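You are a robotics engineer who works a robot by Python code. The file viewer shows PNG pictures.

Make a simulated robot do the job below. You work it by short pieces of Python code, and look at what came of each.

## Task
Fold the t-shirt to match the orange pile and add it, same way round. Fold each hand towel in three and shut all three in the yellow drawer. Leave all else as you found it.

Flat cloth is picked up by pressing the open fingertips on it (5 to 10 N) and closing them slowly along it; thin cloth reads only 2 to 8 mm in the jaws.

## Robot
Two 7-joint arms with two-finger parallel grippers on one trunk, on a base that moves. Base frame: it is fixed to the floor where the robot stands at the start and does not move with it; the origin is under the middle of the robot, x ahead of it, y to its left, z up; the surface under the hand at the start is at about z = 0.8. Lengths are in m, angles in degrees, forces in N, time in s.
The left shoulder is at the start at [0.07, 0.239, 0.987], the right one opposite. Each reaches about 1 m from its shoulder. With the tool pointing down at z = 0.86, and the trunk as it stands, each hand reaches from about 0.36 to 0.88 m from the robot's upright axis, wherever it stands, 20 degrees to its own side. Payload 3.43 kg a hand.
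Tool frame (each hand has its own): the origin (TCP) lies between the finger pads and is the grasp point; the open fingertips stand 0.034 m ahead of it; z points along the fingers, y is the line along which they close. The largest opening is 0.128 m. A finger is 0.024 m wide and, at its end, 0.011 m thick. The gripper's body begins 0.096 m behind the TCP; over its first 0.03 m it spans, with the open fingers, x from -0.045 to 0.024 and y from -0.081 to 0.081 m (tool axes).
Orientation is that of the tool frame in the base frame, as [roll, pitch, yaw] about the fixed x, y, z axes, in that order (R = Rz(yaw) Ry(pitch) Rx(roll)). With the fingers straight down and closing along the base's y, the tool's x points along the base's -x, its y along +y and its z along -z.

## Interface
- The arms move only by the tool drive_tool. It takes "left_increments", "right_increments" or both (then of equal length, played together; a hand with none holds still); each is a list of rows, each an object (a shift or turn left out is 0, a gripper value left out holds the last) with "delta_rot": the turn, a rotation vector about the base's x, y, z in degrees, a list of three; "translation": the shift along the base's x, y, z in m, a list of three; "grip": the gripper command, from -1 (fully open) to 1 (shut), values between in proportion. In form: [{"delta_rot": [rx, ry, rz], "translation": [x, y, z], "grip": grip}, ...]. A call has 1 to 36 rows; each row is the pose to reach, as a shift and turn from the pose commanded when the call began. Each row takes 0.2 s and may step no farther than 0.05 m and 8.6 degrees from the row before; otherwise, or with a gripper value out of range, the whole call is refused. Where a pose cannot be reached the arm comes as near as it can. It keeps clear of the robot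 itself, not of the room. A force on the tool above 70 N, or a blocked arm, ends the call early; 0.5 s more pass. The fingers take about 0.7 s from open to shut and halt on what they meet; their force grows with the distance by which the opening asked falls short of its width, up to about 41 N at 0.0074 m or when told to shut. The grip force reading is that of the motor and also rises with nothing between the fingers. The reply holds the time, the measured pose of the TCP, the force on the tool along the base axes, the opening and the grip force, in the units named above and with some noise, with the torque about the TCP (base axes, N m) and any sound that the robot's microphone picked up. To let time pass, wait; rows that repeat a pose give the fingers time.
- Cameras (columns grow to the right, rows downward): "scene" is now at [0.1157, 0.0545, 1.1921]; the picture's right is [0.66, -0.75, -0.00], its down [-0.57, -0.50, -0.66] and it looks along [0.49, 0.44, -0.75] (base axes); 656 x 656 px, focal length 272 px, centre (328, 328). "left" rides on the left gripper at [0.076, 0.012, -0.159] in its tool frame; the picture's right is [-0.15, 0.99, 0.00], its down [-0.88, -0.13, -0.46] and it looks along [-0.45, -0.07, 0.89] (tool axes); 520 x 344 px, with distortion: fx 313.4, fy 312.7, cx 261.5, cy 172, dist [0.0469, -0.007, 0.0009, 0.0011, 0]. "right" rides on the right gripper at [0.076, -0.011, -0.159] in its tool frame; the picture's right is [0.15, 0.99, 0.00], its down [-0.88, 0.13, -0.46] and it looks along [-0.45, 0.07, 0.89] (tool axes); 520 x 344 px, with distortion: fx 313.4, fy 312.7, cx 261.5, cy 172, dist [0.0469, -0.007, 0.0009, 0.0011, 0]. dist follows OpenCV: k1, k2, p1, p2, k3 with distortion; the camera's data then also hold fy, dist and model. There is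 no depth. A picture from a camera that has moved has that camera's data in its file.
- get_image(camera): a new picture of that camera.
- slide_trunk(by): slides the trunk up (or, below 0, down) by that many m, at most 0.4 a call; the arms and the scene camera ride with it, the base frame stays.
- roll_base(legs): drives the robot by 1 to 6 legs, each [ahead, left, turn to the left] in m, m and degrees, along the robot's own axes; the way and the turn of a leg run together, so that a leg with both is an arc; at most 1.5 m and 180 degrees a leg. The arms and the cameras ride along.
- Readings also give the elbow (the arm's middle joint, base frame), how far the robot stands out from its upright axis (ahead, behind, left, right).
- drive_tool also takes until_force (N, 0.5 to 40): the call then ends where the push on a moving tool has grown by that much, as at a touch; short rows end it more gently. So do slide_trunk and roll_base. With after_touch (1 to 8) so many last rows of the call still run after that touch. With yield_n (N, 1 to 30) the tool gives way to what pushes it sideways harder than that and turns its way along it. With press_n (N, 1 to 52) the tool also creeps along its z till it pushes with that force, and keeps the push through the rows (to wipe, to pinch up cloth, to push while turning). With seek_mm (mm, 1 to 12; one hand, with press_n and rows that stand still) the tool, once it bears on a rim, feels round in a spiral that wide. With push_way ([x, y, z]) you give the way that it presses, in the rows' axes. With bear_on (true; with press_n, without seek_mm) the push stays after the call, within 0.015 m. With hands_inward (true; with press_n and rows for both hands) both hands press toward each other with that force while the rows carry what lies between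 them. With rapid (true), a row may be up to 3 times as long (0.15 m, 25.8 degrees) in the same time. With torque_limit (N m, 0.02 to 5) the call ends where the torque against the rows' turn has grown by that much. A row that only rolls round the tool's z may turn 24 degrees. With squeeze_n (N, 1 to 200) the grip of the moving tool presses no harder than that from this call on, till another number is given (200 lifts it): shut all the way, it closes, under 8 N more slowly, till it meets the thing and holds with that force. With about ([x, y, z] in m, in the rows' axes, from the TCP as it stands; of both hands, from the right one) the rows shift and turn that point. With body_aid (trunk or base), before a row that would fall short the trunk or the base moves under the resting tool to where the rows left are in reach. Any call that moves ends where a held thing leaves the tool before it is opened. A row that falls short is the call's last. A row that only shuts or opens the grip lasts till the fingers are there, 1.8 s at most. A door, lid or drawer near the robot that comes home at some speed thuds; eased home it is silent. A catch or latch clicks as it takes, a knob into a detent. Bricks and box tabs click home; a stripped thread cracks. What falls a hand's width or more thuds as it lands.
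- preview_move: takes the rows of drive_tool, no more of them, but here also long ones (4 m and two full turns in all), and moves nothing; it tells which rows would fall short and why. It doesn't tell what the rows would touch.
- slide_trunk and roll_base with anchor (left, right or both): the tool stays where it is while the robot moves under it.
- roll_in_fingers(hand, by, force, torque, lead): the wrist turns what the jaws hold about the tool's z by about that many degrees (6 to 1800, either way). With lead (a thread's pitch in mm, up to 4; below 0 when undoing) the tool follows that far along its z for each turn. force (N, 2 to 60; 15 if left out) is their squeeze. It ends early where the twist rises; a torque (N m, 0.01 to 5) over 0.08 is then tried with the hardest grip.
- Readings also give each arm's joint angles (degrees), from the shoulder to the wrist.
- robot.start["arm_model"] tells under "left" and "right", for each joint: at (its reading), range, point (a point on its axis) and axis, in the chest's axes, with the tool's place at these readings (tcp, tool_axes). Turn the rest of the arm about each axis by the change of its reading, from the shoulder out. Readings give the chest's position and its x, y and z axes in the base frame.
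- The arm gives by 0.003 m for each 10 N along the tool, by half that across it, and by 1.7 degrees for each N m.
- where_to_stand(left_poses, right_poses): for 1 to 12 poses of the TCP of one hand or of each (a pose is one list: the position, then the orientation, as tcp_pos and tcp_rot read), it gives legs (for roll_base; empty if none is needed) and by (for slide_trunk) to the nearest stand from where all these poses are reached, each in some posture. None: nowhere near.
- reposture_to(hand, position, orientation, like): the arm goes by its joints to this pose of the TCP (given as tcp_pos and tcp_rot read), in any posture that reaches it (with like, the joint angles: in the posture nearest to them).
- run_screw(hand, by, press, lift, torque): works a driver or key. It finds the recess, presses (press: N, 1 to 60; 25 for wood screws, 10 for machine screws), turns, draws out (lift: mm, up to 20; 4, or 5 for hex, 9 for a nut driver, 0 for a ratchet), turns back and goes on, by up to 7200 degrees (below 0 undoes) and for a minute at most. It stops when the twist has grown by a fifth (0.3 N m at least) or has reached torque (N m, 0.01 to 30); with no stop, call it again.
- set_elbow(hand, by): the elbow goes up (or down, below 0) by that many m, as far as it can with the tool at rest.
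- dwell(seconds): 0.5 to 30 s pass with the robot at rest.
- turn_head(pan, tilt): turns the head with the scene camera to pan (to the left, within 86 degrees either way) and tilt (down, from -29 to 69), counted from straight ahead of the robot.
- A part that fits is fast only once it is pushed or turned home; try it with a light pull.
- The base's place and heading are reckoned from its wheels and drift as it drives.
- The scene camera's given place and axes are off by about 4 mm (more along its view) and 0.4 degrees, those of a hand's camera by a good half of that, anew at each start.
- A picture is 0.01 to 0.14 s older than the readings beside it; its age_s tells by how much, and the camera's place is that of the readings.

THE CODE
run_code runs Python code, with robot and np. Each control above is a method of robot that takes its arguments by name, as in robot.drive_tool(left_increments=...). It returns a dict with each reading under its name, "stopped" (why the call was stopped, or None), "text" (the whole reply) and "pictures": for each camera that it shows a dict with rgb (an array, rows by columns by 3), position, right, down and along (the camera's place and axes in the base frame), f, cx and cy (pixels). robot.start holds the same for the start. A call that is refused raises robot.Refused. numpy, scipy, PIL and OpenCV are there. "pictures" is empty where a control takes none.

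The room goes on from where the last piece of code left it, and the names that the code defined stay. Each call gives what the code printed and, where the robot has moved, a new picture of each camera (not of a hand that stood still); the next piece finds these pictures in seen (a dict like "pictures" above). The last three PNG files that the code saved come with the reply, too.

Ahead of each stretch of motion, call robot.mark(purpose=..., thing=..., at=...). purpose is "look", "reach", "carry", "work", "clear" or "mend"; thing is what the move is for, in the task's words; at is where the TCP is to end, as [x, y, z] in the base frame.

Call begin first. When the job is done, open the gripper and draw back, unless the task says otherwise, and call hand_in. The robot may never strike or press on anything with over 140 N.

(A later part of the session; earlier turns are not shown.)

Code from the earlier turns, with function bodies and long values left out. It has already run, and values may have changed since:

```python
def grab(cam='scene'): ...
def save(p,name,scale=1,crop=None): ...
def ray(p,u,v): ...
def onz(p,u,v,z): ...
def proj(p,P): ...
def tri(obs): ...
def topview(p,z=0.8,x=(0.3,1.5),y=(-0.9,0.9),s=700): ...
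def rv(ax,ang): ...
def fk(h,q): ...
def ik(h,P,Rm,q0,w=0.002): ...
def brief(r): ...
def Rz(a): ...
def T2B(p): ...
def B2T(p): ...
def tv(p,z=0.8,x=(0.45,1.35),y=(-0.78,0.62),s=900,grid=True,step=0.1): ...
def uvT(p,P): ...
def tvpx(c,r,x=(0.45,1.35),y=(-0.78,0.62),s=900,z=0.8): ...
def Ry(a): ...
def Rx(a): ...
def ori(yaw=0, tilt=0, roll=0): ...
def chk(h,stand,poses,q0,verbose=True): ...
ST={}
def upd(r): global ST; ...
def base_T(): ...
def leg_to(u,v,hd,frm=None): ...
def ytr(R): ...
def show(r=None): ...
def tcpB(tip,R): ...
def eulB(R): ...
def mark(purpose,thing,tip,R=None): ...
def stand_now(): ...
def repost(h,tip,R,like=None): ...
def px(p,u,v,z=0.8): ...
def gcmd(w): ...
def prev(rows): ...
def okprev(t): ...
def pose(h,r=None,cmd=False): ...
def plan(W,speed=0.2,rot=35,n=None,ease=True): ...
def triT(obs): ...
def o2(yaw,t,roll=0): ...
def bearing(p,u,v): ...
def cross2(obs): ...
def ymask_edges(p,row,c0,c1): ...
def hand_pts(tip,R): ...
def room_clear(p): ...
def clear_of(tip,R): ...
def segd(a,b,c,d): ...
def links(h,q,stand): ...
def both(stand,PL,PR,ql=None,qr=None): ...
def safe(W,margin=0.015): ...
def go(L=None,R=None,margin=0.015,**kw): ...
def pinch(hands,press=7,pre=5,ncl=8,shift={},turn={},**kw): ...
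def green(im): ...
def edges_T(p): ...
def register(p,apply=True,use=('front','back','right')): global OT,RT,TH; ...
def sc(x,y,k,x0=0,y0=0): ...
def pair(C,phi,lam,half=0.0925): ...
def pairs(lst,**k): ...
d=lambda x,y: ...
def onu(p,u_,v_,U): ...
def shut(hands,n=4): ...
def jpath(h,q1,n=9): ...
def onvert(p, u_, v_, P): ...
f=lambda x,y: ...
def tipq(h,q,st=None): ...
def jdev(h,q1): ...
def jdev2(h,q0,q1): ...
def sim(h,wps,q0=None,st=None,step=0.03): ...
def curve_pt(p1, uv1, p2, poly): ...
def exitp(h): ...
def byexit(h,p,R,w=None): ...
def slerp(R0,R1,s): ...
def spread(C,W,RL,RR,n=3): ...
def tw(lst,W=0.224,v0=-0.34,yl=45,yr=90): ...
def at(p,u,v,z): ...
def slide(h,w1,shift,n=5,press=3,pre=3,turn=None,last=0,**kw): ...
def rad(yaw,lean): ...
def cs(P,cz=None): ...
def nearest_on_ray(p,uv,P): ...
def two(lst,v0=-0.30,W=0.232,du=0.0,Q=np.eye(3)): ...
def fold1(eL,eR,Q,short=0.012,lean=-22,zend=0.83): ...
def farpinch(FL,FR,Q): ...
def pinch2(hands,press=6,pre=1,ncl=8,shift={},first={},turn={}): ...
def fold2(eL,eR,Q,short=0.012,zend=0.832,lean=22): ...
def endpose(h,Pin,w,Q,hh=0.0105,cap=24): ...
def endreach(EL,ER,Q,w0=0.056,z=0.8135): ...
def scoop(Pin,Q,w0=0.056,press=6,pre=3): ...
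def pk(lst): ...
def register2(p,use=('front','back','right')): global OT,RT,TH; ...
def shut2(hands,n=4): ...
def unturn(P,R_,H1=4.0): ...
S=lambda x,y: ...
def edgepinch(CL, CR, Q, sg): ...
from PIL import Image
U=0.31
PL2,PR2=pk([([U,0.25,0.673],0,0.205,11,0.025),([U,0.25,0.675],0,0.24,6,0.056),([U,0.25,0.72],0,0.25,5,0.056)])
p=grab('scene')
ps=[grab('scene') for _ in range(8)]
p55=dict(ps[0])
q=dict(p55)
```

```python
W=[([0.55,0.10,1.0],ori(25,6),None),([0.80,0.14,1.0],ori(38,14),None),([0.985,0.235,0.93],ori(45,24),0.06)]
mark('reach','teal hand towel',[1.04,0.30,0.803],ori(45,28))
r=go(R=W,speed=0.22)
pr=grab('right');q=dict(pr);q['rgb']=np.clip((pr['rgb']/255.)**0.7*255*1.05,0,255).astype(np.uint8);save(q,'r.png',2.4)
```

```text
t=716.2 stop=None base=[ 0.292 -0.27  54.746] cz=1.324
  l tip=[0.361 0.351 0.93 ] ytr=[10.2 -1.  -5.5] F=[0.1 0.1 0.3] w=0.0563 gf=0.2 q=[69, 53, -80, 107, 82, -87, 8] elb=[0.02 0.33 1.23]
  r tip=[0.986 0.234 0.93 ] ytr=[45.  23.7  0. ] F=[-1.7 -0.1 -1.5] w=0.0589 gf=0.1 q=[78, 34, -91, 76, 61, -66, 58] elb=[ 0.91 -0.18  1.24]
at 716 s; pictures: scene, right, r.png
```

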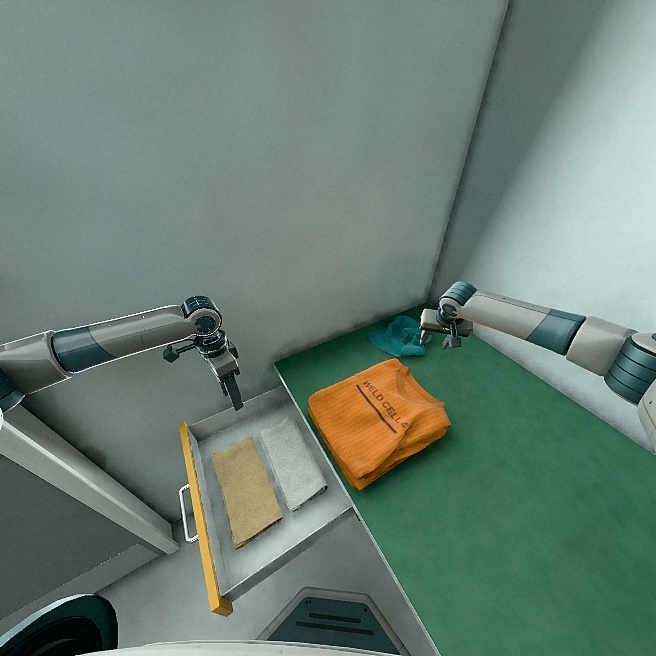

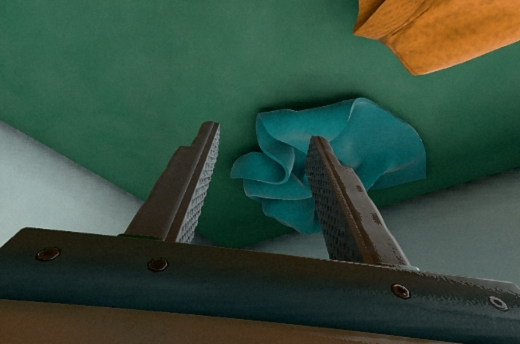

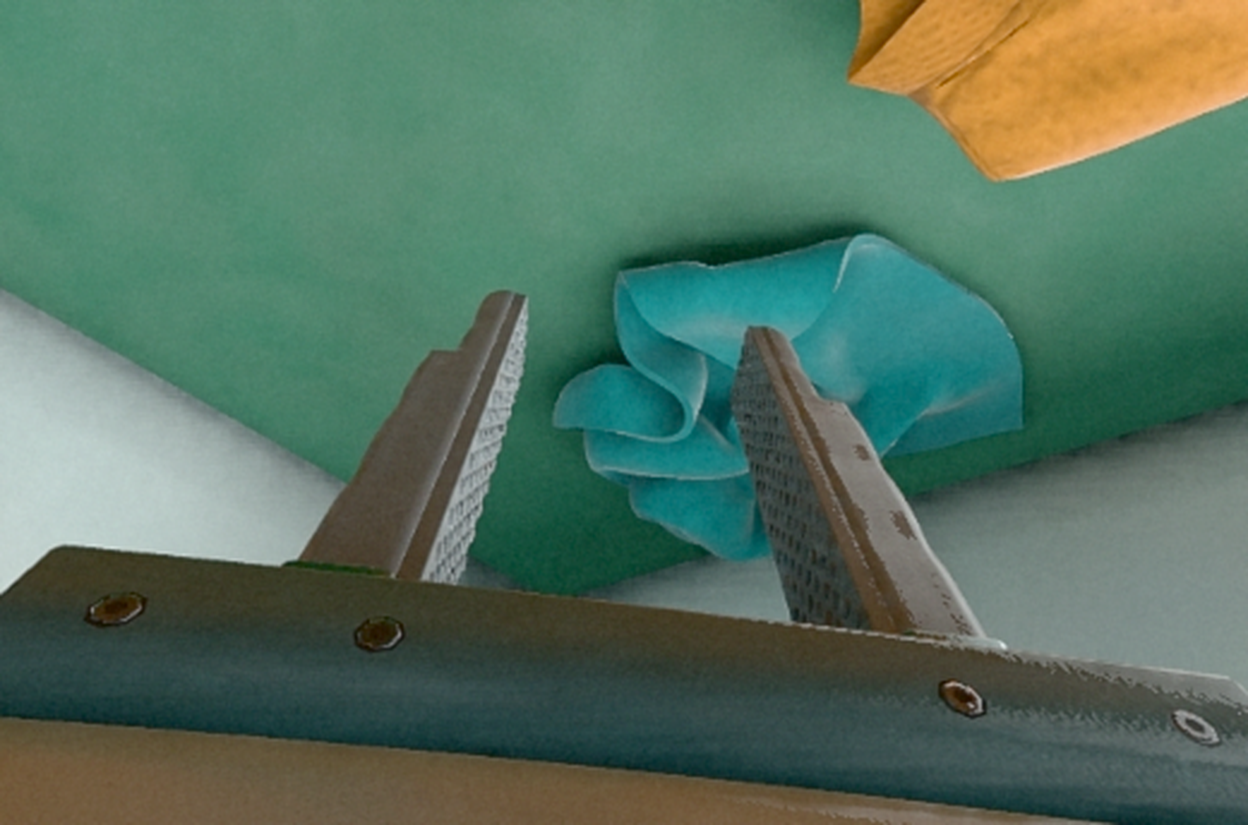

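```python
def avg(cam,n=6,g=0.7,k=1.05):
    ps=[grab(cam) for _ in range(n)];p=dict(ps[0]);m=np.mean([q['rgb'].astype(float) for q in ps],0)
    p['rgb']=np.clip((m/255.)**g*255*k,0,255).astype(np.uint8);return p
pr=avg('right');save(pr,'r.png',5.5,(220,85,440,245))
q=dict(pr);q['rgb']=np.ascontiguousarray(pr['rgb'][::-1,::-1]);save(q,'r2.png',5.5,(80,99,300,259))
c1=sc(712,555,11,360,305);print(triT([(p55,*c1),(pr,*sc(618,272,2.4))]))
print(triT([(p55,*sc(80,305,11,360,305)),(pr,*sc(1022,428,2.4))]))
print(triT([(p55,*sc(790,335,11,360,305)),(pr,*sc(555,427,2.4))]))
```

```text
(array([1.0447, 0.29  , 0.8015]), [array([-0.2, -0.4]), array([-0.5, -1.2])])
(array([0.9274, 0.4945, 0.8109]), [array([0., 0.]), array([-0. ,  0.2])])
(array([1.1141, 0.3313, 0.8381]), [array([ 0., -0.]), array([ 0.1, -0.1])])
at 716 s; pictures: r.png, r2.png
```

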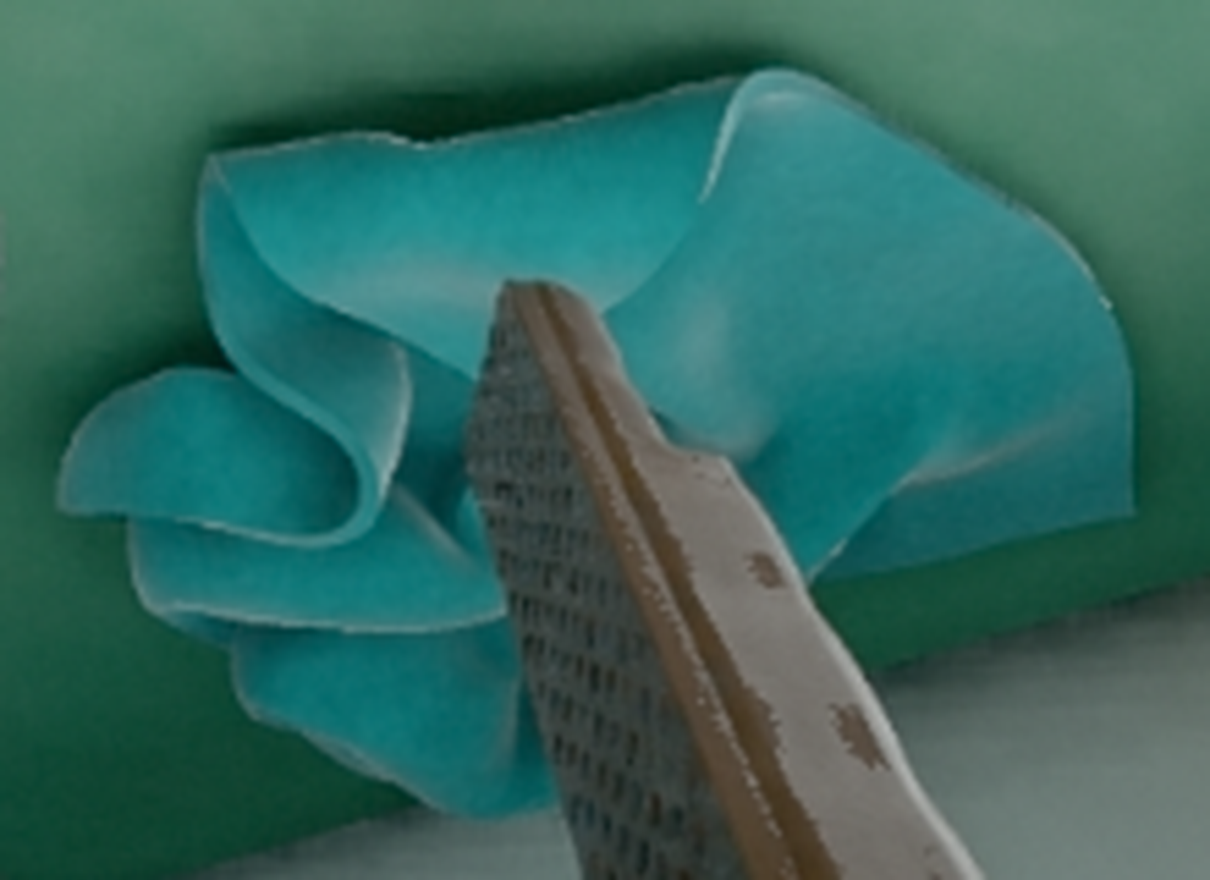

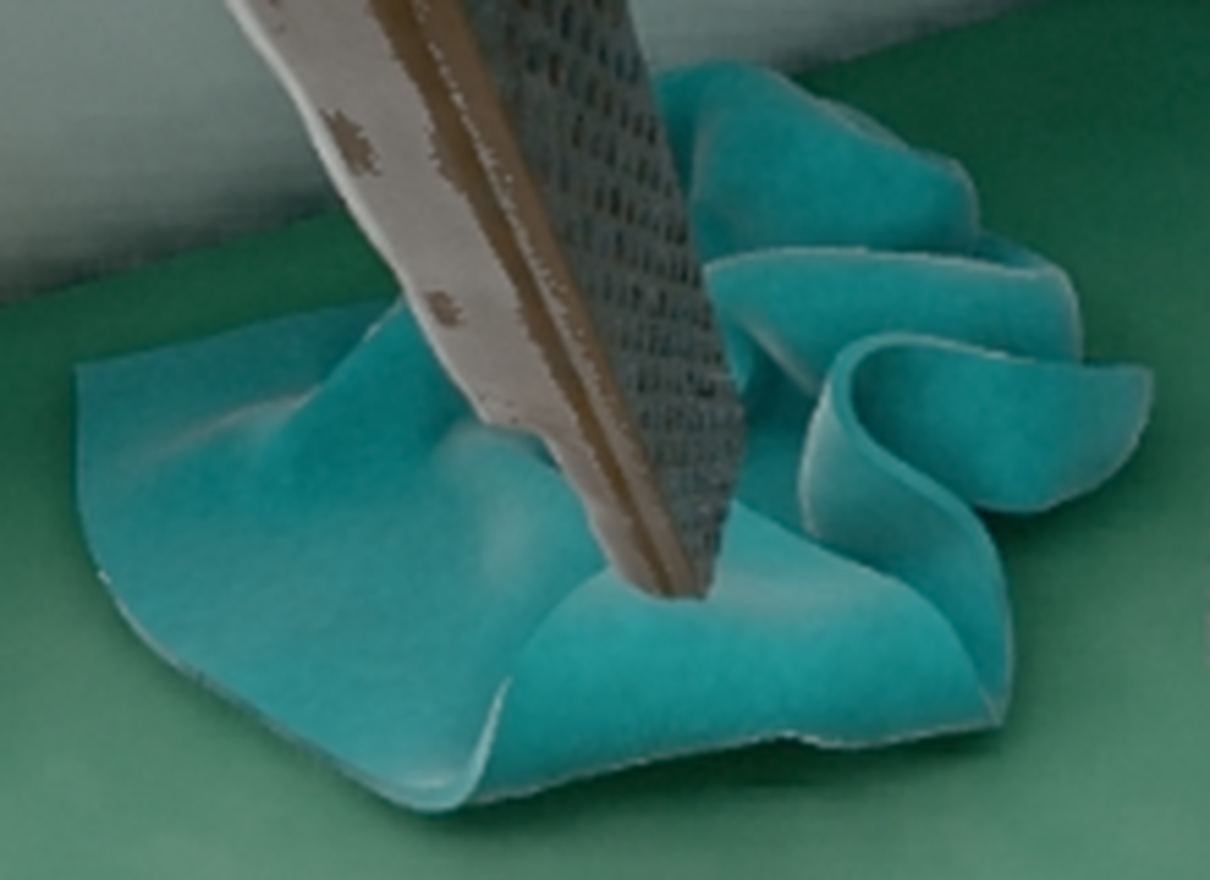

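```python
def fl(x,y): 
    a,b=sc(x,y,5.5,80,99);return (519-a,343-b)
poly=[sc(x,y,11,360,305) for x,y in [(712,555),(712,470),(690,420),(640,385),(612,350),(630,322),(660,315),(720,330),(790,335)]]
pts=[]
for x,y in [(1000,720),(1010,640),(990,540),(930,480),(860,430),(840,380),(870,343),(950,343),(1060,362),(1150,370)]:
    P,e=curve_pt(pr,fl(x,y),p55,poly);print((x,y),P,e);pts.append(P)
print(np.linalg.norm(np.diff(np.array(pts),axis=0),axis=1).sum())
poly=[sc(x,y,11,360,305) for x,y in [(80,305),(110,375),(160,440),(250,500),(340,545),(410,565),(445,545),(460,490),(490,450)]]
pts=[]
for x,y in [(76,368),(80,520),(130,630),(280,725),(380,790),(445,810),(480,765),(508,680)]:
    P,e=curve_pt(pr,fl(x,y),p55,poly);print((x,y),P,e);pts.append(P)
print(np.linalg.norm(np.diff(np.array(pts),axis=0),axis=1).sum())
for x,y in [(470,802),(790,738),(1000,720),(1020,510)]: print(px(pr,*fl(x,y),0.805))
print(triT([(p55,*sc(715,430,11,360,305)),(pr,*fl(1020,510))]))
```

```text
(1000, 720) [1.0404 0.2876 0.8101] 0.03
(1010, 640) [1.0535 0.3014 0.8129] 0.05
(990, 540) [1.0604 0.3183 0.8242] 0.02
(930, 480) [1.0546 0.3324 0.8335] 0.02
(860, 430) [1.0421 0.3404 0.8474] 0.02
(840, 380) [1.041  0.3462 0.8571] 0.03
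(870, 343) [1.046  0.3432 0.8664] 0.01
(950, 343) [1.0352 0.3042 0.8962] 0.02
(1060, 362) [1.0839 0.3281 0.8554] 0.01
(1150, 370) [1.1165 0.3329 0.8358] 0.06
0.2577009790223779
(76, 368) [0.9268 0.4934 0.8113] 0.02
(80, 520) [0.9129 0.4437 0.809 ] 0.01
(130, 630) [0.9113 0.4022 0.8126] 0.04
(280, 725) [0.9157 0.2955 0.8859] 0.05
(380, 790) [0.9348 0.336  0.8148] 0.02
(445, 810) [0.9435 0.3295 0.8093] 0.55
(480, 765) [0.9587 0.3547 0.7854] 0.03
(508, 680) [0.9592 0.3307 0.8338] 0.05
0.4110079296576508
[0.9488 0.3319 0.805 ]
[1.0061 0.3108 0.805 ]
[1.0433 0.2908 0.805 ]
[1.0853 0.3374 0.805 ]
(array([1.0691, 0.3191, 0.8254]), [array([ 0. , -0.4]), array([-0. , -1.4])])
at 716 s; pictures: none, as the robot has not moved
```

```python
for hd in (4,0):
    st=(0.292,-0.27,hd,1.324)
    print('heading',hd)
    for yw,t in ((65,22),(65,28),(55,28)):
        P=[([0.88,0.25,0.98],ori(35,15)),([0.925,0.44,0.89],ori(yw,t)),([0.94,0.476,0.803],ori(yw,t))]
        q=sim('left',P,ST['left_joint angles'],st);print('  clear',clear_of(np.array(P[-1][0]),P[-1][1]))
```

```text
heading 4
   l [0.88 0.25 0.98] [ 68  64 -74 101  67 -83  67] err 0.000 elb [0.52 0.36 1.26] max v 0.36
   l [0.92 0.44 0.89] [ 64  57 -75  64  59 -70  74] err 0.000 elb [0.55 0.33 1.22] max v 0.36
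   l [0.94 0.48 0.8 ] [ 59  47 -74  39  62 -58  61] err 0.000 elb [0.6  0.28 1.17] max v 0.32
  clear (np.float64(0.03144785819628968), 'left wall')
   l [0.88 0.25 0.98] [ 68  64 -74 101  67 -83  67] err 0.000 elb [0.52 0.36 1.26] max v 0.36
   l [0.92 0.44 0.89] [ 62  58 -76  70  51 -70  81] err 0.000 elb [0.54 0.33 1.21] max v 0.36
   l [0.94 0.48 0.8 ] [ 58  49 -76  48  53 -56  72] err 0.000 elb [0.58 0.29 1.17] max v 0.33
  clear (np.float64(0.04551909569350574), 'left wall')
   l [0.88 0.25 0.98] [ 68  64 -74 101  67 -83  67] err 0.000 elb [0.52 0.36 1.26] max v 0.36
   l [0.92 0.44 0.89] [ 61  61 -76  73  53 -64  72] err 0.000 elb [0.53 0.35 1.22] max v 0.36
   l [0.94 0.48 0.8 ] [ 57  52 -76  51  55 -52  63] err 0.000 elb [0.56 0.31 1.17] max v 0.34
  clear (np.float64(0.03223490079780942), 'left wall')
heading 0
   l [0.88 0.25 0.98] [ 67  70 -74 103  68 -81  69] err 0.000 elb [0.52 0.36 1.27] max v 0.36
   l [0.92 0.44 0.89] [ 62  63 -75  68  61 -69  76] err 0.000 elb [0.56 0.34 1.23] max v 0.36
   l [0.94 0.48 0.8 ] [ 57  54 -75  45  64 -57  64] err 0.000 elb [0.6  0.29 1.18] max v 0.33
  clear (np.float64(0.03144785819628968), 'left wall')
   l [0.88 0.25 0.98] [ 67  70 -74 103  68 -81  69] err 0.000 elb [0.52 0.36 1.27] max v 0.36
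   l [0.92 0.44 0.89] [ 60  64 -76  73  53 -68  83] err 0.000 elb [0.55 0.34 1.23] max v 0.36
   l [0.94 0.48 0.8 ] [ 55  56 -77  52  55 -55  75] err 0.000 elb [0.58 0.3  1.18] max v 0.33
  clear (np.float64(0.04551909569350574), 'left wall')
   l [0.88 0.25 0.98] [ 67  70 -74 103  68 -81  69] err 0.000 elb [0.52 0.36 1.27] max v 0.36
   l [0.92 0.44 0.89] [ 59  67 -77  76  54 -62  74] err 0.000 elb [0.53 0.35 1.23] max v 0.36
   l [0.94 0.48 0.8 ] [ 54  58 -77  55  57 -50  66] err 0.000 elb [0.57 0.32 1.19] max v 0.34
  clear (np.float64(0.03223490079780942), 'left wall')
at 716 s; pictures: none, as the robot has not moved
```

```python
mark('reach','teal hand towel',[0.94,0.476,0.803],ori(65,22))
lg=leg_to(0.292,-0.27,4.0);print(lg)
lg=[0,0,lg[2]]
r=upd(robot.roll_base(legs=[lg]));show();print(r['stopped'])
p=grab('scene');register2(p);show()
```

```text
[-0.00020490429148623, -0.00031301728329166597, -50.7459304464285]
t=719.0 stop=None base=[ 0.289 -0.273  4.346] cz=1.324
  l tip=[0.814 0.074 0.93 ] ytr=[-39.9  -1.1  -5.6] F=[ 0.2 -0.1  0.4] w=0.0563 gf=0.0 q=[69, 53, -80, 106, 82, -87, 8] elb=[0.58 0.32 1.23]
  r tip=[ 1.123 -0.479  0.929] ytr=[-5.2 23.7  0. ] F=[-0.5  1.  -1.3] w=0.0589 gf=0.0 q=[77, 34, -91, 76, 61, -66, 58] elb=[ 0.76 -0.69  1.24]
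None
register {'front': 85, 'back': 98, 'right': 47} du,dv 0.0070 0.0004 dth 2.19 res 0.0012
register {'front': 88, 'back': 104, 'right': 70} du,dv -0.0000 -0.0001 dth -0.02 res 0.0015
t=719.0 stop=None base=[ 0.296 -0.273  6.506] cz=1.324
  l tip=[0.807 0.094 0.93 ] ytr=[-37.8  -1.1  -5.6] F=[ 0.2 -0.1  0.4] w=0.0563 gf=0.0 q=[69, 53, -80, 106, 82, -87, 8] elb=[0.57 0.33 1.23]
  r tip=[ 1.137 -0.447  0.929] ytr=[-3.  23.7  0. ] F=[-0.5  1.  -1.3] w=0.0589 gf=0.0 q=[77, 34, -91, 76, 61, -66, 58] elb=[ 0.78 -0.67  1.24]
at 719 s; pictures: scene, right, left
```

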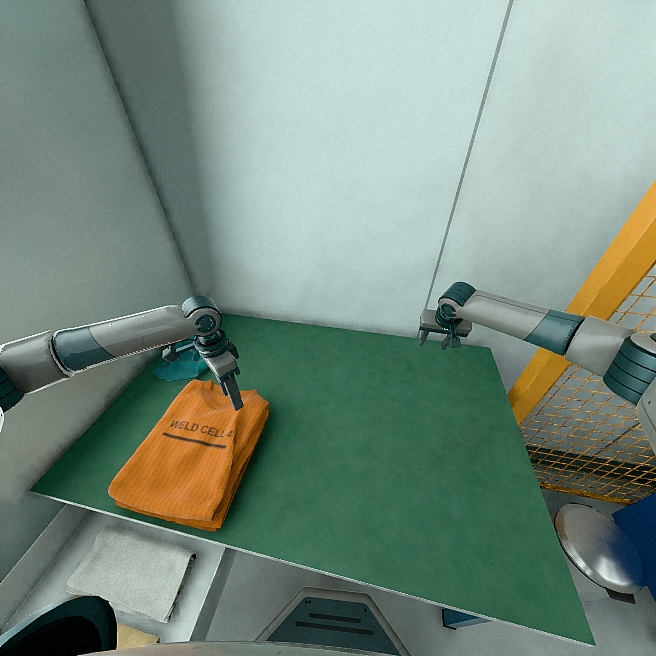

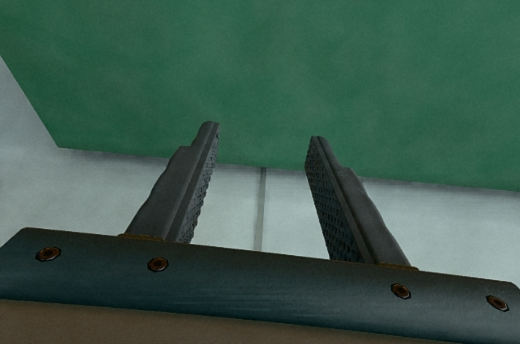

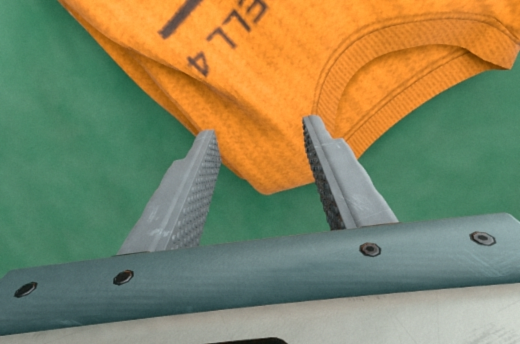

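```python
Rg=ori(68,22)
W=[([0.86,0.24,0.975],ori(15,10),None),([0.905,0.38,0.94],ori(55,20),None),([0.928,0.447,0.875],Rg,0.05)]
cs(W+[([0.94,0.476,0.803],Rg)])
mark('reach','teal hand towel',[0.94,0.476,0.803],Rg)
r=go(L=W,speed=0.2,rot=45)
pl=avg('left');save(pl,'l.png',2.4)
```

```text
l [0.86 0.24 0.98] [ 69  63 -75  99  74 -81  44] err 0.000 elb [0.5  0.36 1.26] max v 0.36
   l [0.9  0.38 0.94] [ 67  60 -75  80  60 -76  72] err 0.000 elb [0.52 0.35 1.24] max v 0.36
   l [0.93 0.45 0.88] [ 64  51 -75  57  58 -69  73] err 0.000 elb [0.56 0.31 1.21] max v 0.34
   l [0.94 0.48 0.8 ] [ 61  41 -74  33  61 -58  61] err 0.000 elb [0.61 0.26 1.17] max v 0.30
   clear [0.2  0.11 0.06 0.03]
t=723.3 stop=None base=[ 0.296 -0.273  6.606] cz=1.324
  l tip=[0.928 0.447 0.875] ytr=[67.9 21.7  0. ] F=[ 0.3 -0.5  0.8] w=0.0502 gf=0.1 q=[64, 53, -74, 62, 57, -71, 75] elb=[0.56 0.33 1.21]
  r tip=[ 1.137 -0.447  0.93 ] ytr=[-3.  23.7 -0.1] F=[-0.7  0.9 -1.9] w=0.0589 gf=0.0 q=[77, 34, -91, 76, 61, -66, 58] elb=[ 0.78 -0.67  1.24]
at 723 s; pictures: scene, left, l.png
```

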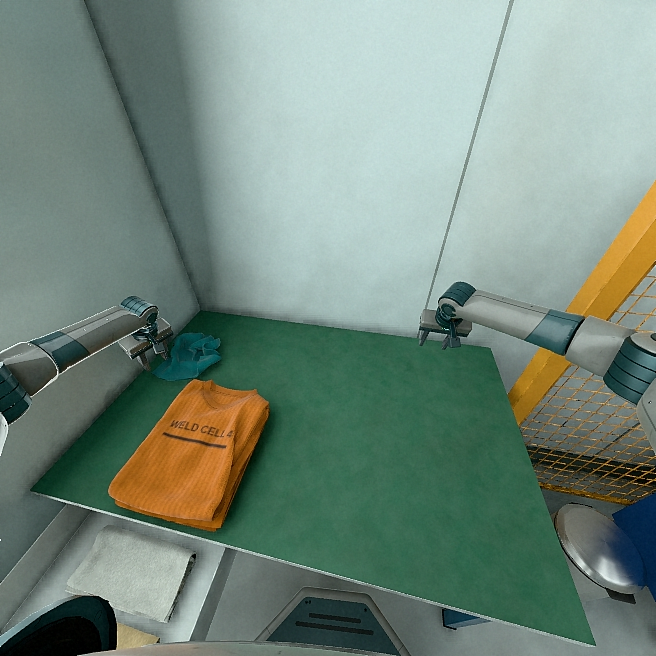

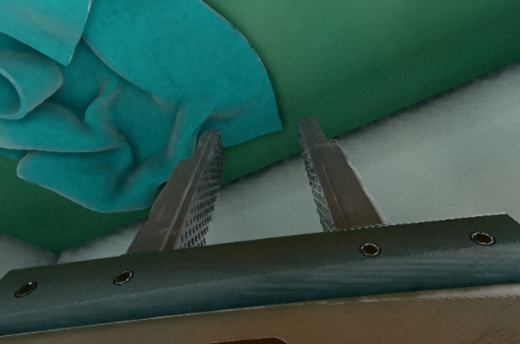

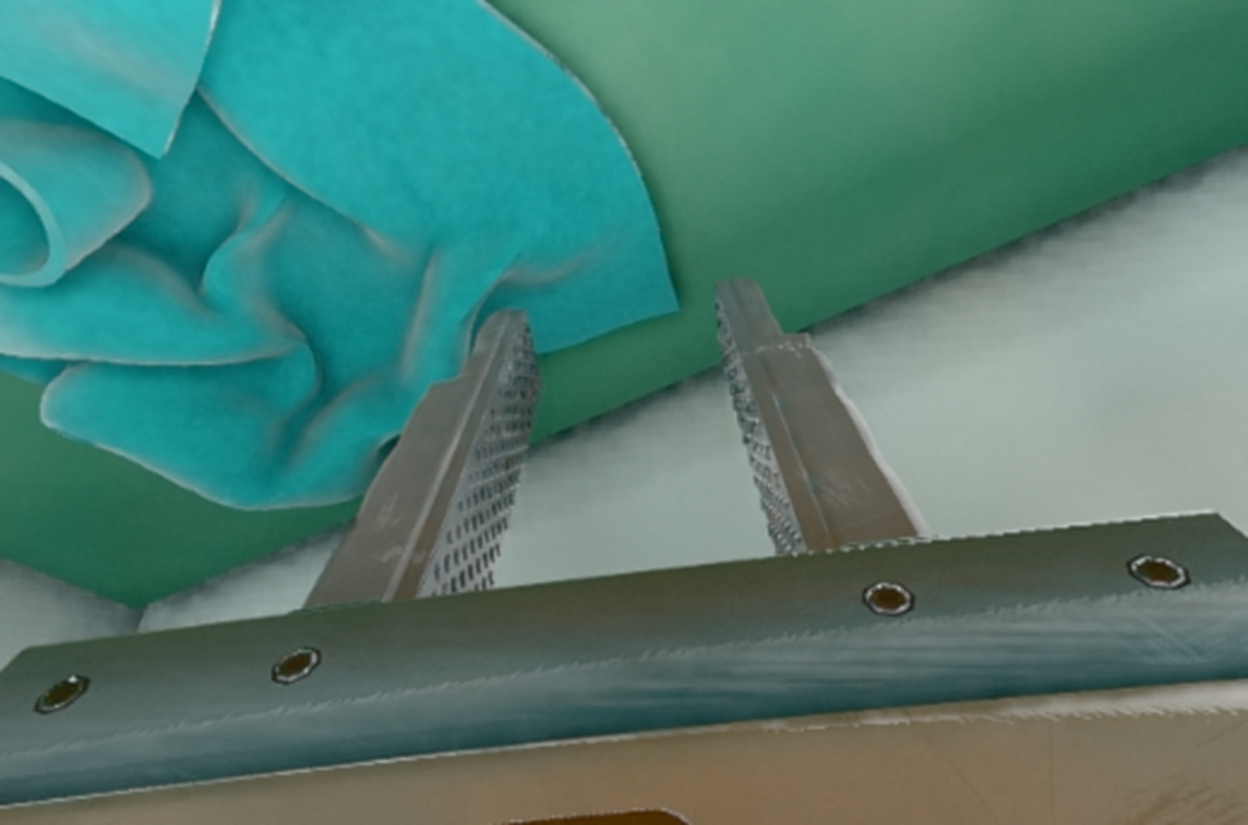

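```python
p=avg('scene');save(p,'s.png',10,(140,325,230,390))
for z in (0.803,0.81):
    print(z,px(pl,*sc(678,310,2.4),z),px(pl,*sc(655,210,2.4),z),px(pl,*sc(540,355,2.4),z),px(pl,*sc(600,110,2.4),z))
print(px(pl,*sc(1000,245,2.4),0.8),px(pl,*sc(620,412,2.4),0.8))
```

```text
0.803 [0.9327 0.5018 0.803 ] [0.919  0.4575 0.803 ] [0.9914 0.4928 0.803 ] [0.9166 0.4176 0.803 ]
0.81 [0.9306 0.4961 0.81  ] [0.9173 0.4531 0.81  ] [0.9874 0.4873 0.81  ] [0.915  0.4145 0.81  ]
[0.8187 0.541  0.8   ] [0.9835 0.544  0.8   ]
at 723 s; pictures: s.png
```

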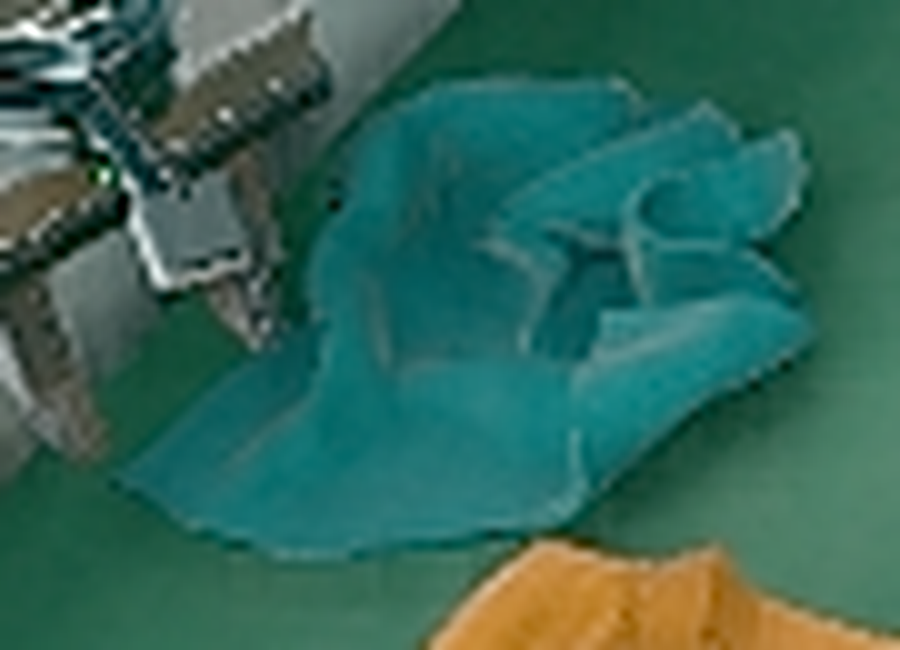

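```python
A=np.array([0.932,0.499,0]);e1=Rz(np.radians(72))@np.array([-1,0,0.]);e2=Rz(np.radians(72))@np.array([0,-1,0.])
Rg=ori(-108,-24)
G=A+e1*0.017+e2*0.019+[0,0,0.809];print(G)
t0=pose('left')[0]
W=[(t0+(G+[0,0,0.035]-t0)*s,ori(68+4*s,22+2*s)@Rz(np.radians(180*s)),None) for s in (0.25,0.5,0.75,1)]+[(G,Rg,0.05)]
print(np.round(W[-2][1]-Rg,3).max())
Lf=[([0.99,0.45,0.95],o2(-105,15,20),None),([1.07,0.36,1.15],o2(-100,50,10),None),([1.10,0.12,1.29],o2(-90,75),None),([1.05,-0.15,1.33],o2(-90,85),None)]
cs(W+Lf)
```

```text
[0.9448 0.477  0.809 ]
0.0
   l [0.93 0.45 0.87] [ 66  50 -80  54  60 -67  29] err 0.000 elb [0.57 0.31 1.21] max v 0.31
   l [0.94 0.46 0.86] [ 68  48 -85  50  63 -64 -16] err 0.000 elb [0.58 0.3  1.21] max v 0.31
   l [0.94 0.47 0.85] [ 69  47 -90  46  66 -61 -62] err 0.000 elb [0.6  0.29 1.21] max v 0.30
   l [0.94 0.48 0.84] [  70   44  -93   40   69  -59 -108] err 0.000 elb [0.61 0.28 1.21] max v 0.29
   l [0.94 0.48 0.81] [  67   41  -92   33   71  -55 -111] err 0.000 elb [0.62 0.26 1.19] max v 0.27
   l [0.99 0.45 0.95] [  78   49  -90   53   69  -63 -104] err 0.000 elb [0.59 0.31 1.26] max v 0.31
   l [1.07 0.36 1.15] [ 83  61 -80  78  66 -46 -87] err 0.000 elb [0.53 0.35 1.3 ] max v 0.35
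   l [1.1  0.12 1.29] [ 77  52 -66 104  29 -52 -33] err 0.000 elb [0.58 0.32 1.27] max v 0.36
   l [ 1.05 -0.15  1.33] [ 77  24 -70 117   3 -85 -19] err 0.000 elb [0.71 0.16 1.25] max v 0.31
   clear [0.04 0.04 0.02 0.02 0.02 0.03 0.07 0.29 0.38]
at 723 s; pictures: none, as the robot has not moved
```

```python
mark('reach','teal hand towel',G,Rg)
r=go(L=W,speed=0.1,rot=42,margin=0.01)
pl=avg('left',3);save(pl,'l.png',2)
```

```text
t=729.8 stop=None base=[ 0.296 -0.273  6.606] cz=1.324
  l tip=[0.945 0.477 0.809] ytr=[-107.8  -23.5    0.2] F=[-0.6 -1.   2.3] w=0.0502 gf=0.1 q=[68, 44, -93, 41, 69, -56, -106] elb=[0.61 0.29 1.2 ]
  r tip=[ 1.137 -0.447  0.929] ytr=[-3.  23.7 -0.1] F=[-1.   0.8 -1.8] w=0.0589 gf=0.1 q=[77, 34, -91, 76, 61, -66, 58] elb=[ 0.78 -0.67  1.24]
at 730 s; pictures: scene, left, l.png
```

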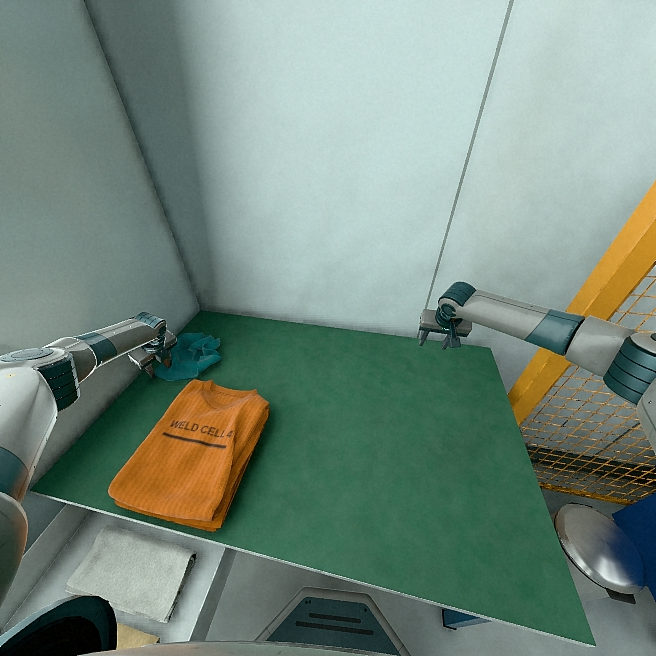

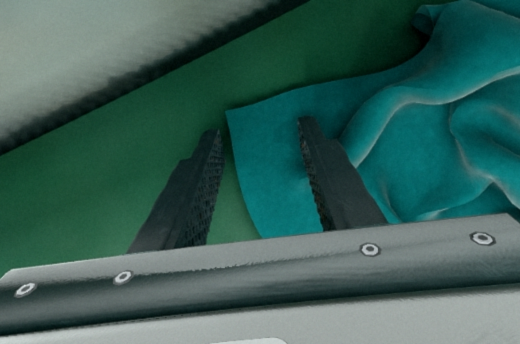

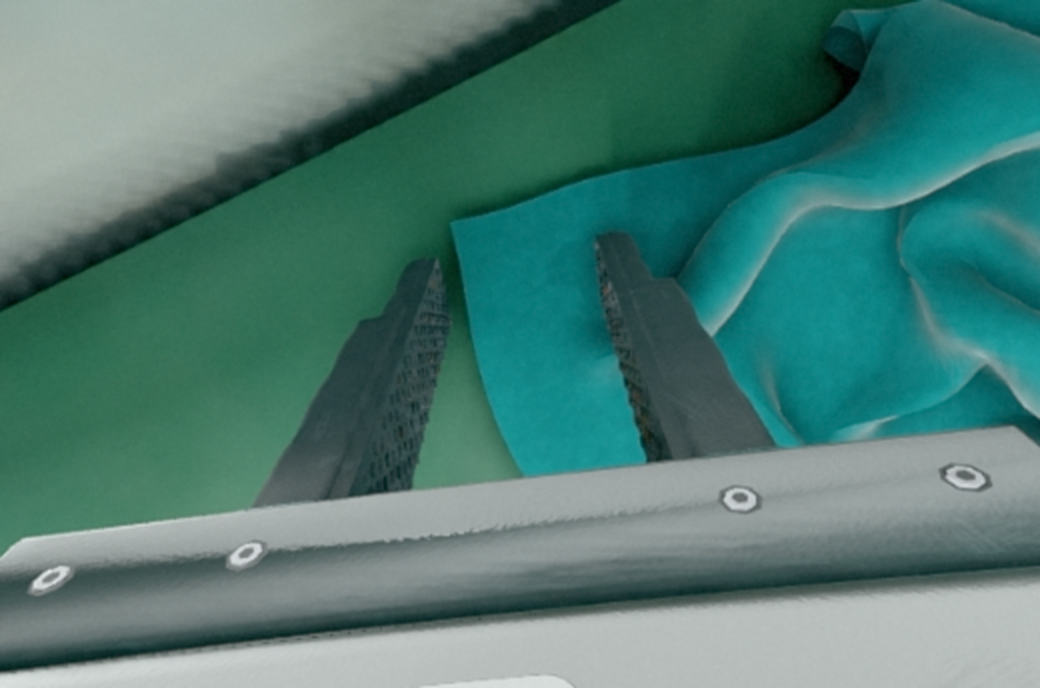

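```python
r=pinch(['left'],press=6,pre=3,ncl=8,shift={'left':e2*0.016});print(r['stopped'])
pl=avg('left',3);save(pl,'l.png',4,(180,60,360,200))
```

```text
t=732.5 stop=None base=[ 0.296 -0.273  6.606] cz=1.324
  l tip=[0.959 0.475 0.811] ytr=[-107.6  -24.1   -0.2] F=[-2.1  3.4 10.4] w=0.0067 gf=12.0 q=[68, 41, -92, 34, 69, -56, -109] elb=[0.63 0.27 1.19]
  r tip=[ 1.137 -0.447  0.929] ytr=[-3.  23.7  0. ] F=[-1.1  0.6 -1.6] w=0.0589 gf=0.1 q=[77, 34, -91, 76, 61, -66, 58] elb=[ 0.78 -0.67  1.24]
None
at 733 s; pictures: scene, left, l.png
```

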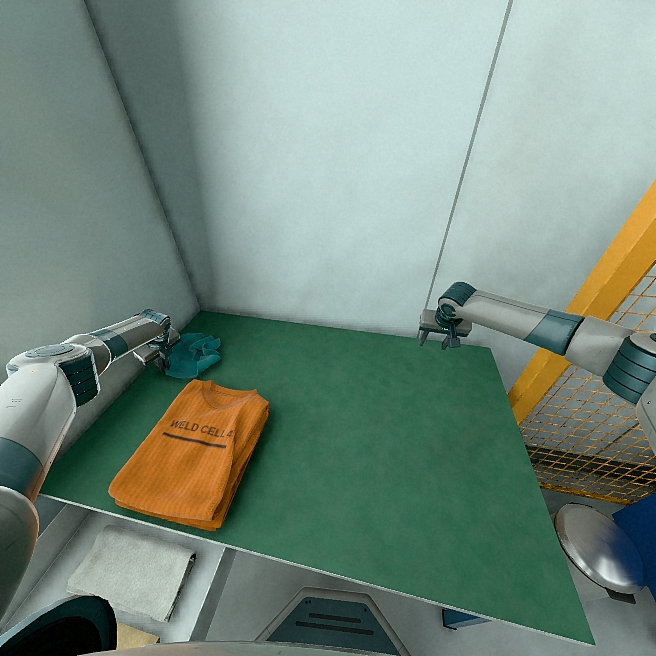

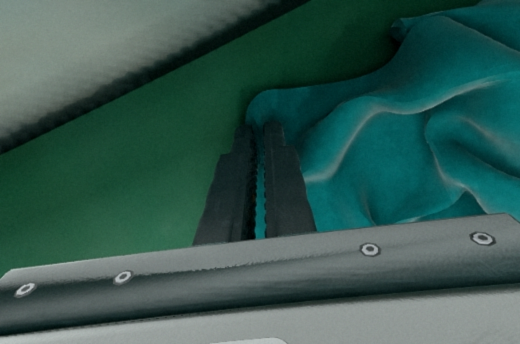

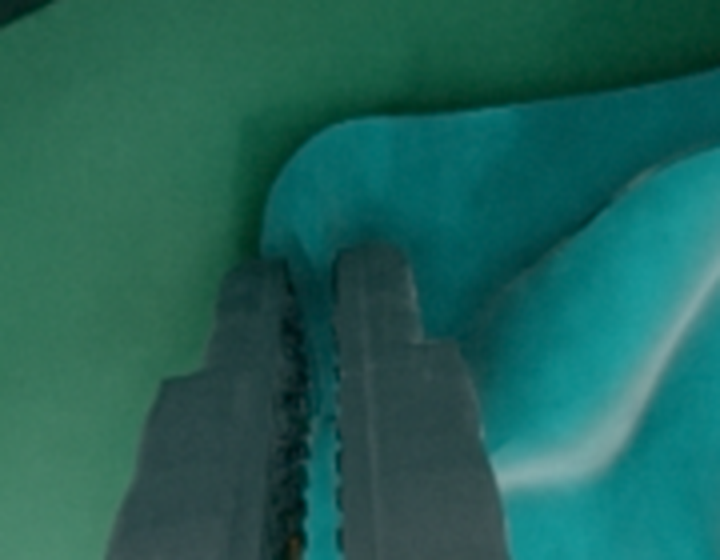

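```python
g=robot.get_image(camera='left');print({k:v for k,v in g.items() if 'width' in k or 'grip' in k})
pl=g['pictures']['left'];q=dict(pl);q['rgb']=np.clip((pl['rgb']/255.)**0.6*255*1.1,0,255).astype(np.uint8);save(q,'l.png',5,(190,70,330,250))
```

```text
{}
at 733 s; pictures: l.png
```

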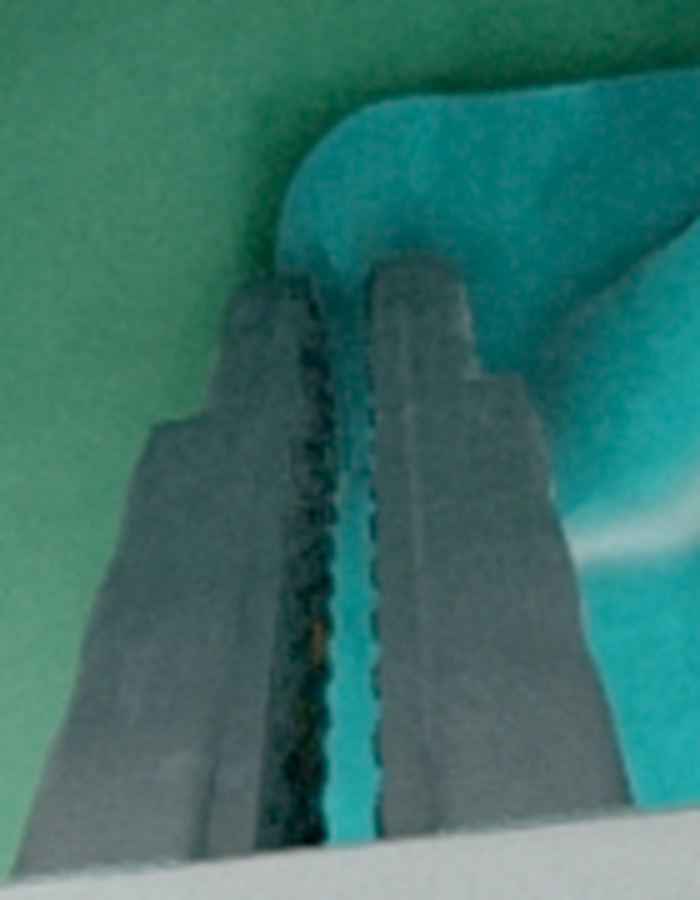

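```python
mark('carry','teal hand towel',[1.05,-0.15,1.33],o2(-90,85))
r=go(L=[([0.965,0.468,0.85],ori(-108,-24),None),([1.0,0.44,0.97],o2(-105,18,19),None)],speed=0.15,margin=0.005)
pl=avg('left',3);save(pl,'l.png',4,(180,60,360,200))
p=avg('scene',3);save(p,'s.png',8,(130,280,250,400))
```

```text
t=734.5 stop=None base=[ 0.296 -0.273  6.606] cz=1.324
  l tip=[1.    0.437 0.97 ] ytr=[-110.6  -23.    11.6] F=[-0.2 -0.6  0.3] w=0.0064 gf=10.5 q=[79, 53, -88, 62, 68, -63, -100] elb=[0.58 0.33 1.27]
  r tip=[ 1.138 -0.447  0.929] ytr=[-3.  23.7 -0.1] F=[-0.6  0.7 -1.8] w=0.0589 gf=0.0 q=[78, 34, -91, 76, 61, -66, 58] elb=[ 0.78 -0.67  1.24]
at 735 s; pictures: scene, left, l.png, s.png
```

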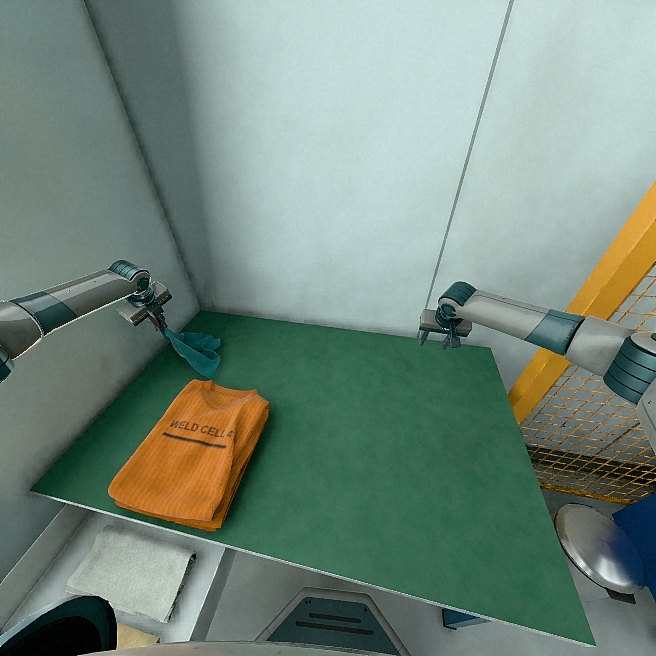

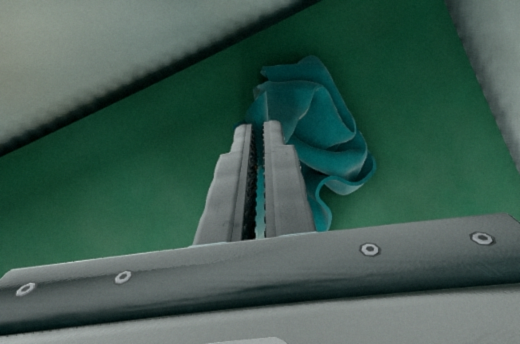

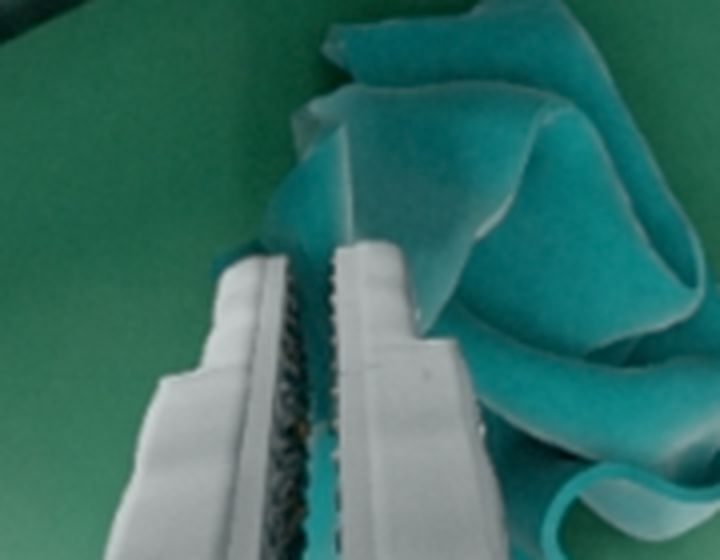

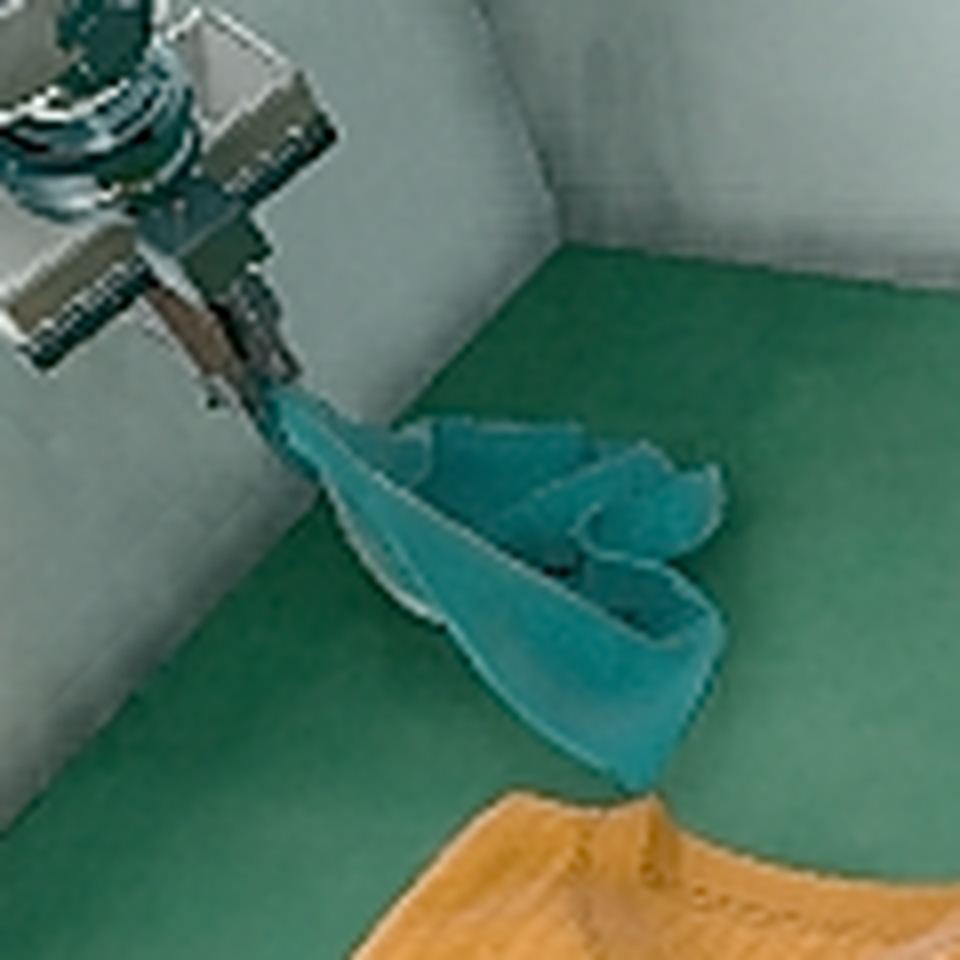

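```python
Lf=[([1.01,0.432,1.0],o2(-104,24,17),0.0),([1.08,0.37,1.17],o2(-100,52,10),None),([1.11,0.12,1.29],o2(-90,75),None),([1.06,-0.17,1.33],o2(-90,85),None)]
Rw=[([1.12,-0.445,0.94],ori(-2,26),None),([1.0,-0.44,0.98],ori(8,45),0.04),([0.88,-0.40,1.03],ori(20,65),0.03),([0.84,-0.36,1.06],ori(28,78),0.03)]
cs(Lf);sim('right',Rw);print([np.round(clear_of(np.array(w[0]),w[1])[0],2) for w in Rw])
```

```text
l [1.01 0.43 1.  ] [  80   54  -86   61   69  -60 -101] err 0.000 elb [0.57 0.33 1.28] max v 0.33
   l [1.08 0.37 1.17] [ 83  60 -77  75  68 -45 -91] err 0.000 elb [0.53 0.35 1.3 ] max v 0.35
   l [1.11 0.12 1.29] [ 76  50 -64 102  29 -52 -35] err 0.000 elb [0.59 0.31 1.27] max v 0.35
   l [ 1.06 -0.17  1.33] [ 77  21 -69 114   2 -85 -20] err 0.000 elb [0.72 0.14 1.24] max v 0.30
   clear [0.03 0.06 0.29 0.37]
   r [ 1.12 -0.44  0.94] [ 77  35 -91  80  59 -66  61] err 0.000 elb [ 0.77 -0.68  1.24] max v -0.68
   r [ 1.   -0.44  0.98] [ 71  51 -92 119  27 -69  80] err 0.000 elb [ 0.7  -0.78  1.23] max v -0.71
   r [ 0.88 -0.4   1.03] [ 59  57 -95 142 -10 -73  88] err 0.004 elb [ 0.65 -0.82  1.19] max v -0.79
   r [ 0.84 -0.36  1.06] [  55   57 -102  142  -38  -67   95] err 0.013 elb [ 0.64 -0.82  1.17] max v -0.82
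[np.float64(0.22), np.float64(0.23), np.float64(0.2), np.float64(0.18)]
at 735 s; pictures: none, as the robot has not moved
```

```python
Lf=[([1.01,0.432,1.0],o2(-104,24,17),0.0),([1.08,0.37,1.17],o2(-100,52,10),None),([1.11,0.15,1.29],o2(-90,75),None),([1.09,-0.12,1.33],o2(-90,85),None)]
Rw=[([1.13,-0.445,0.94],ori(0,26),None),([1.08,-0.42,0.98],ori(18,45),0.04),([1.02,-0.36,1.03],ori(40,65),0.03),([0.985,-0.30,1.06],ori(55,78),0.03)]
cs(Lf);sim('right',Rw);print([np.round(clear_of(np.array(w[0]),w[1])[0],2) for w in Rw])
```

```text
l [1.01 0.43 1.  ] [  80   54  -86   61   69  -60 -101] err 0.000 elb [0.57 0.33 1.28] max v 0.33
   l [1.08 0.37 1.17] [ 83  60 -77  75  68 -45 -91] err 0.000 elb [0.53 0.35 1.3 ] max v 0.35
   l [1.11 0.15 1.29] [ 76  53 -64 100  32 -49 -38] err 0.000 elb [0.57 0.32 1.27] max v 0.35
   l [ 1.09 -0.12  1.33] [ 76  26 -66 110   4 -77 -22] err 0.000 elb [0.7  0.18 1.24] max v 0.32
   clear [0.03 0.06 0.26 0.34]
   r [ 1.13 -0.44  0.94] [ 77  35 -91  77  60 -64  57] err 0.000 elb [ 0.77 -0.68  1.24] max v -0.68
   r [ 1.08 -0.42  0.98] [ 73  47 -90 103  37 -53  62] err 0.000 elb [ 0.72 -0.76  1.23] max v -0.70
   r [ 1.02 -0.36  1.03] [ 64  55 -85 114  16 -29  61] err 0.000 elb [ 0.67 -0.81  1.21] max v -0.77
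   r [ 0.98 -0.3   1.06] [ 55  54 -77 111   6 -10  60] err 0.000 elb [ 0.66 -0.8   1.17] max v -0.80
[np.float64(0.21), np.float64(0.23), np.float64(0.2), np.float64(0.18)]
at 735 s; pictures: none, as the robot has not moved
```

```python
Rw=[([1.13,-0.445,0.94],ori(0,26),None),([1.08,-0.42,0.98],ori(15,45),0.04),([1.02,-0.36,1.03],ori(33,65),0.03),([0.975,-0.285,1.06],ori(46,78),0.03)]
mark('carry','teal hand towel',Lf[-1][0],Lf[-1][1])
r=go(L=Lf,R=Rw,speed=0.18,margin=0.005)
p=avg('scene',4);save(p,'s.png',5,(230,190,420,400))
pr=avg('right',3);save(pr,'r.png',2.4)
```

```text
t=741.7 stop=None base=[ 0.296 -0.273  6.606] cz=1.325
  l tip=[ 1.09 -0.12  1.33] ytr=[-93.3  -3.5  85.1] F=[-0.4  0.1  0.4] w=0.0049 gf=33.5 q=[78, 26, -69, 112, 4, -79, -20] elb=[0.71 0.18 1.25]
  r tip=[ 0.974 -0.286  1.06 ] ytr=[46. 78.  0.] F=[ 0.8 -0.3 -6.1] w=0.0319 gf=0.1 q=[53, 52, -78, 121, -11, -29, 77] elb=[ 0.66 -0.79  1.16]
at 747 s; pictures: scene, right, left, s.png, r.png
```

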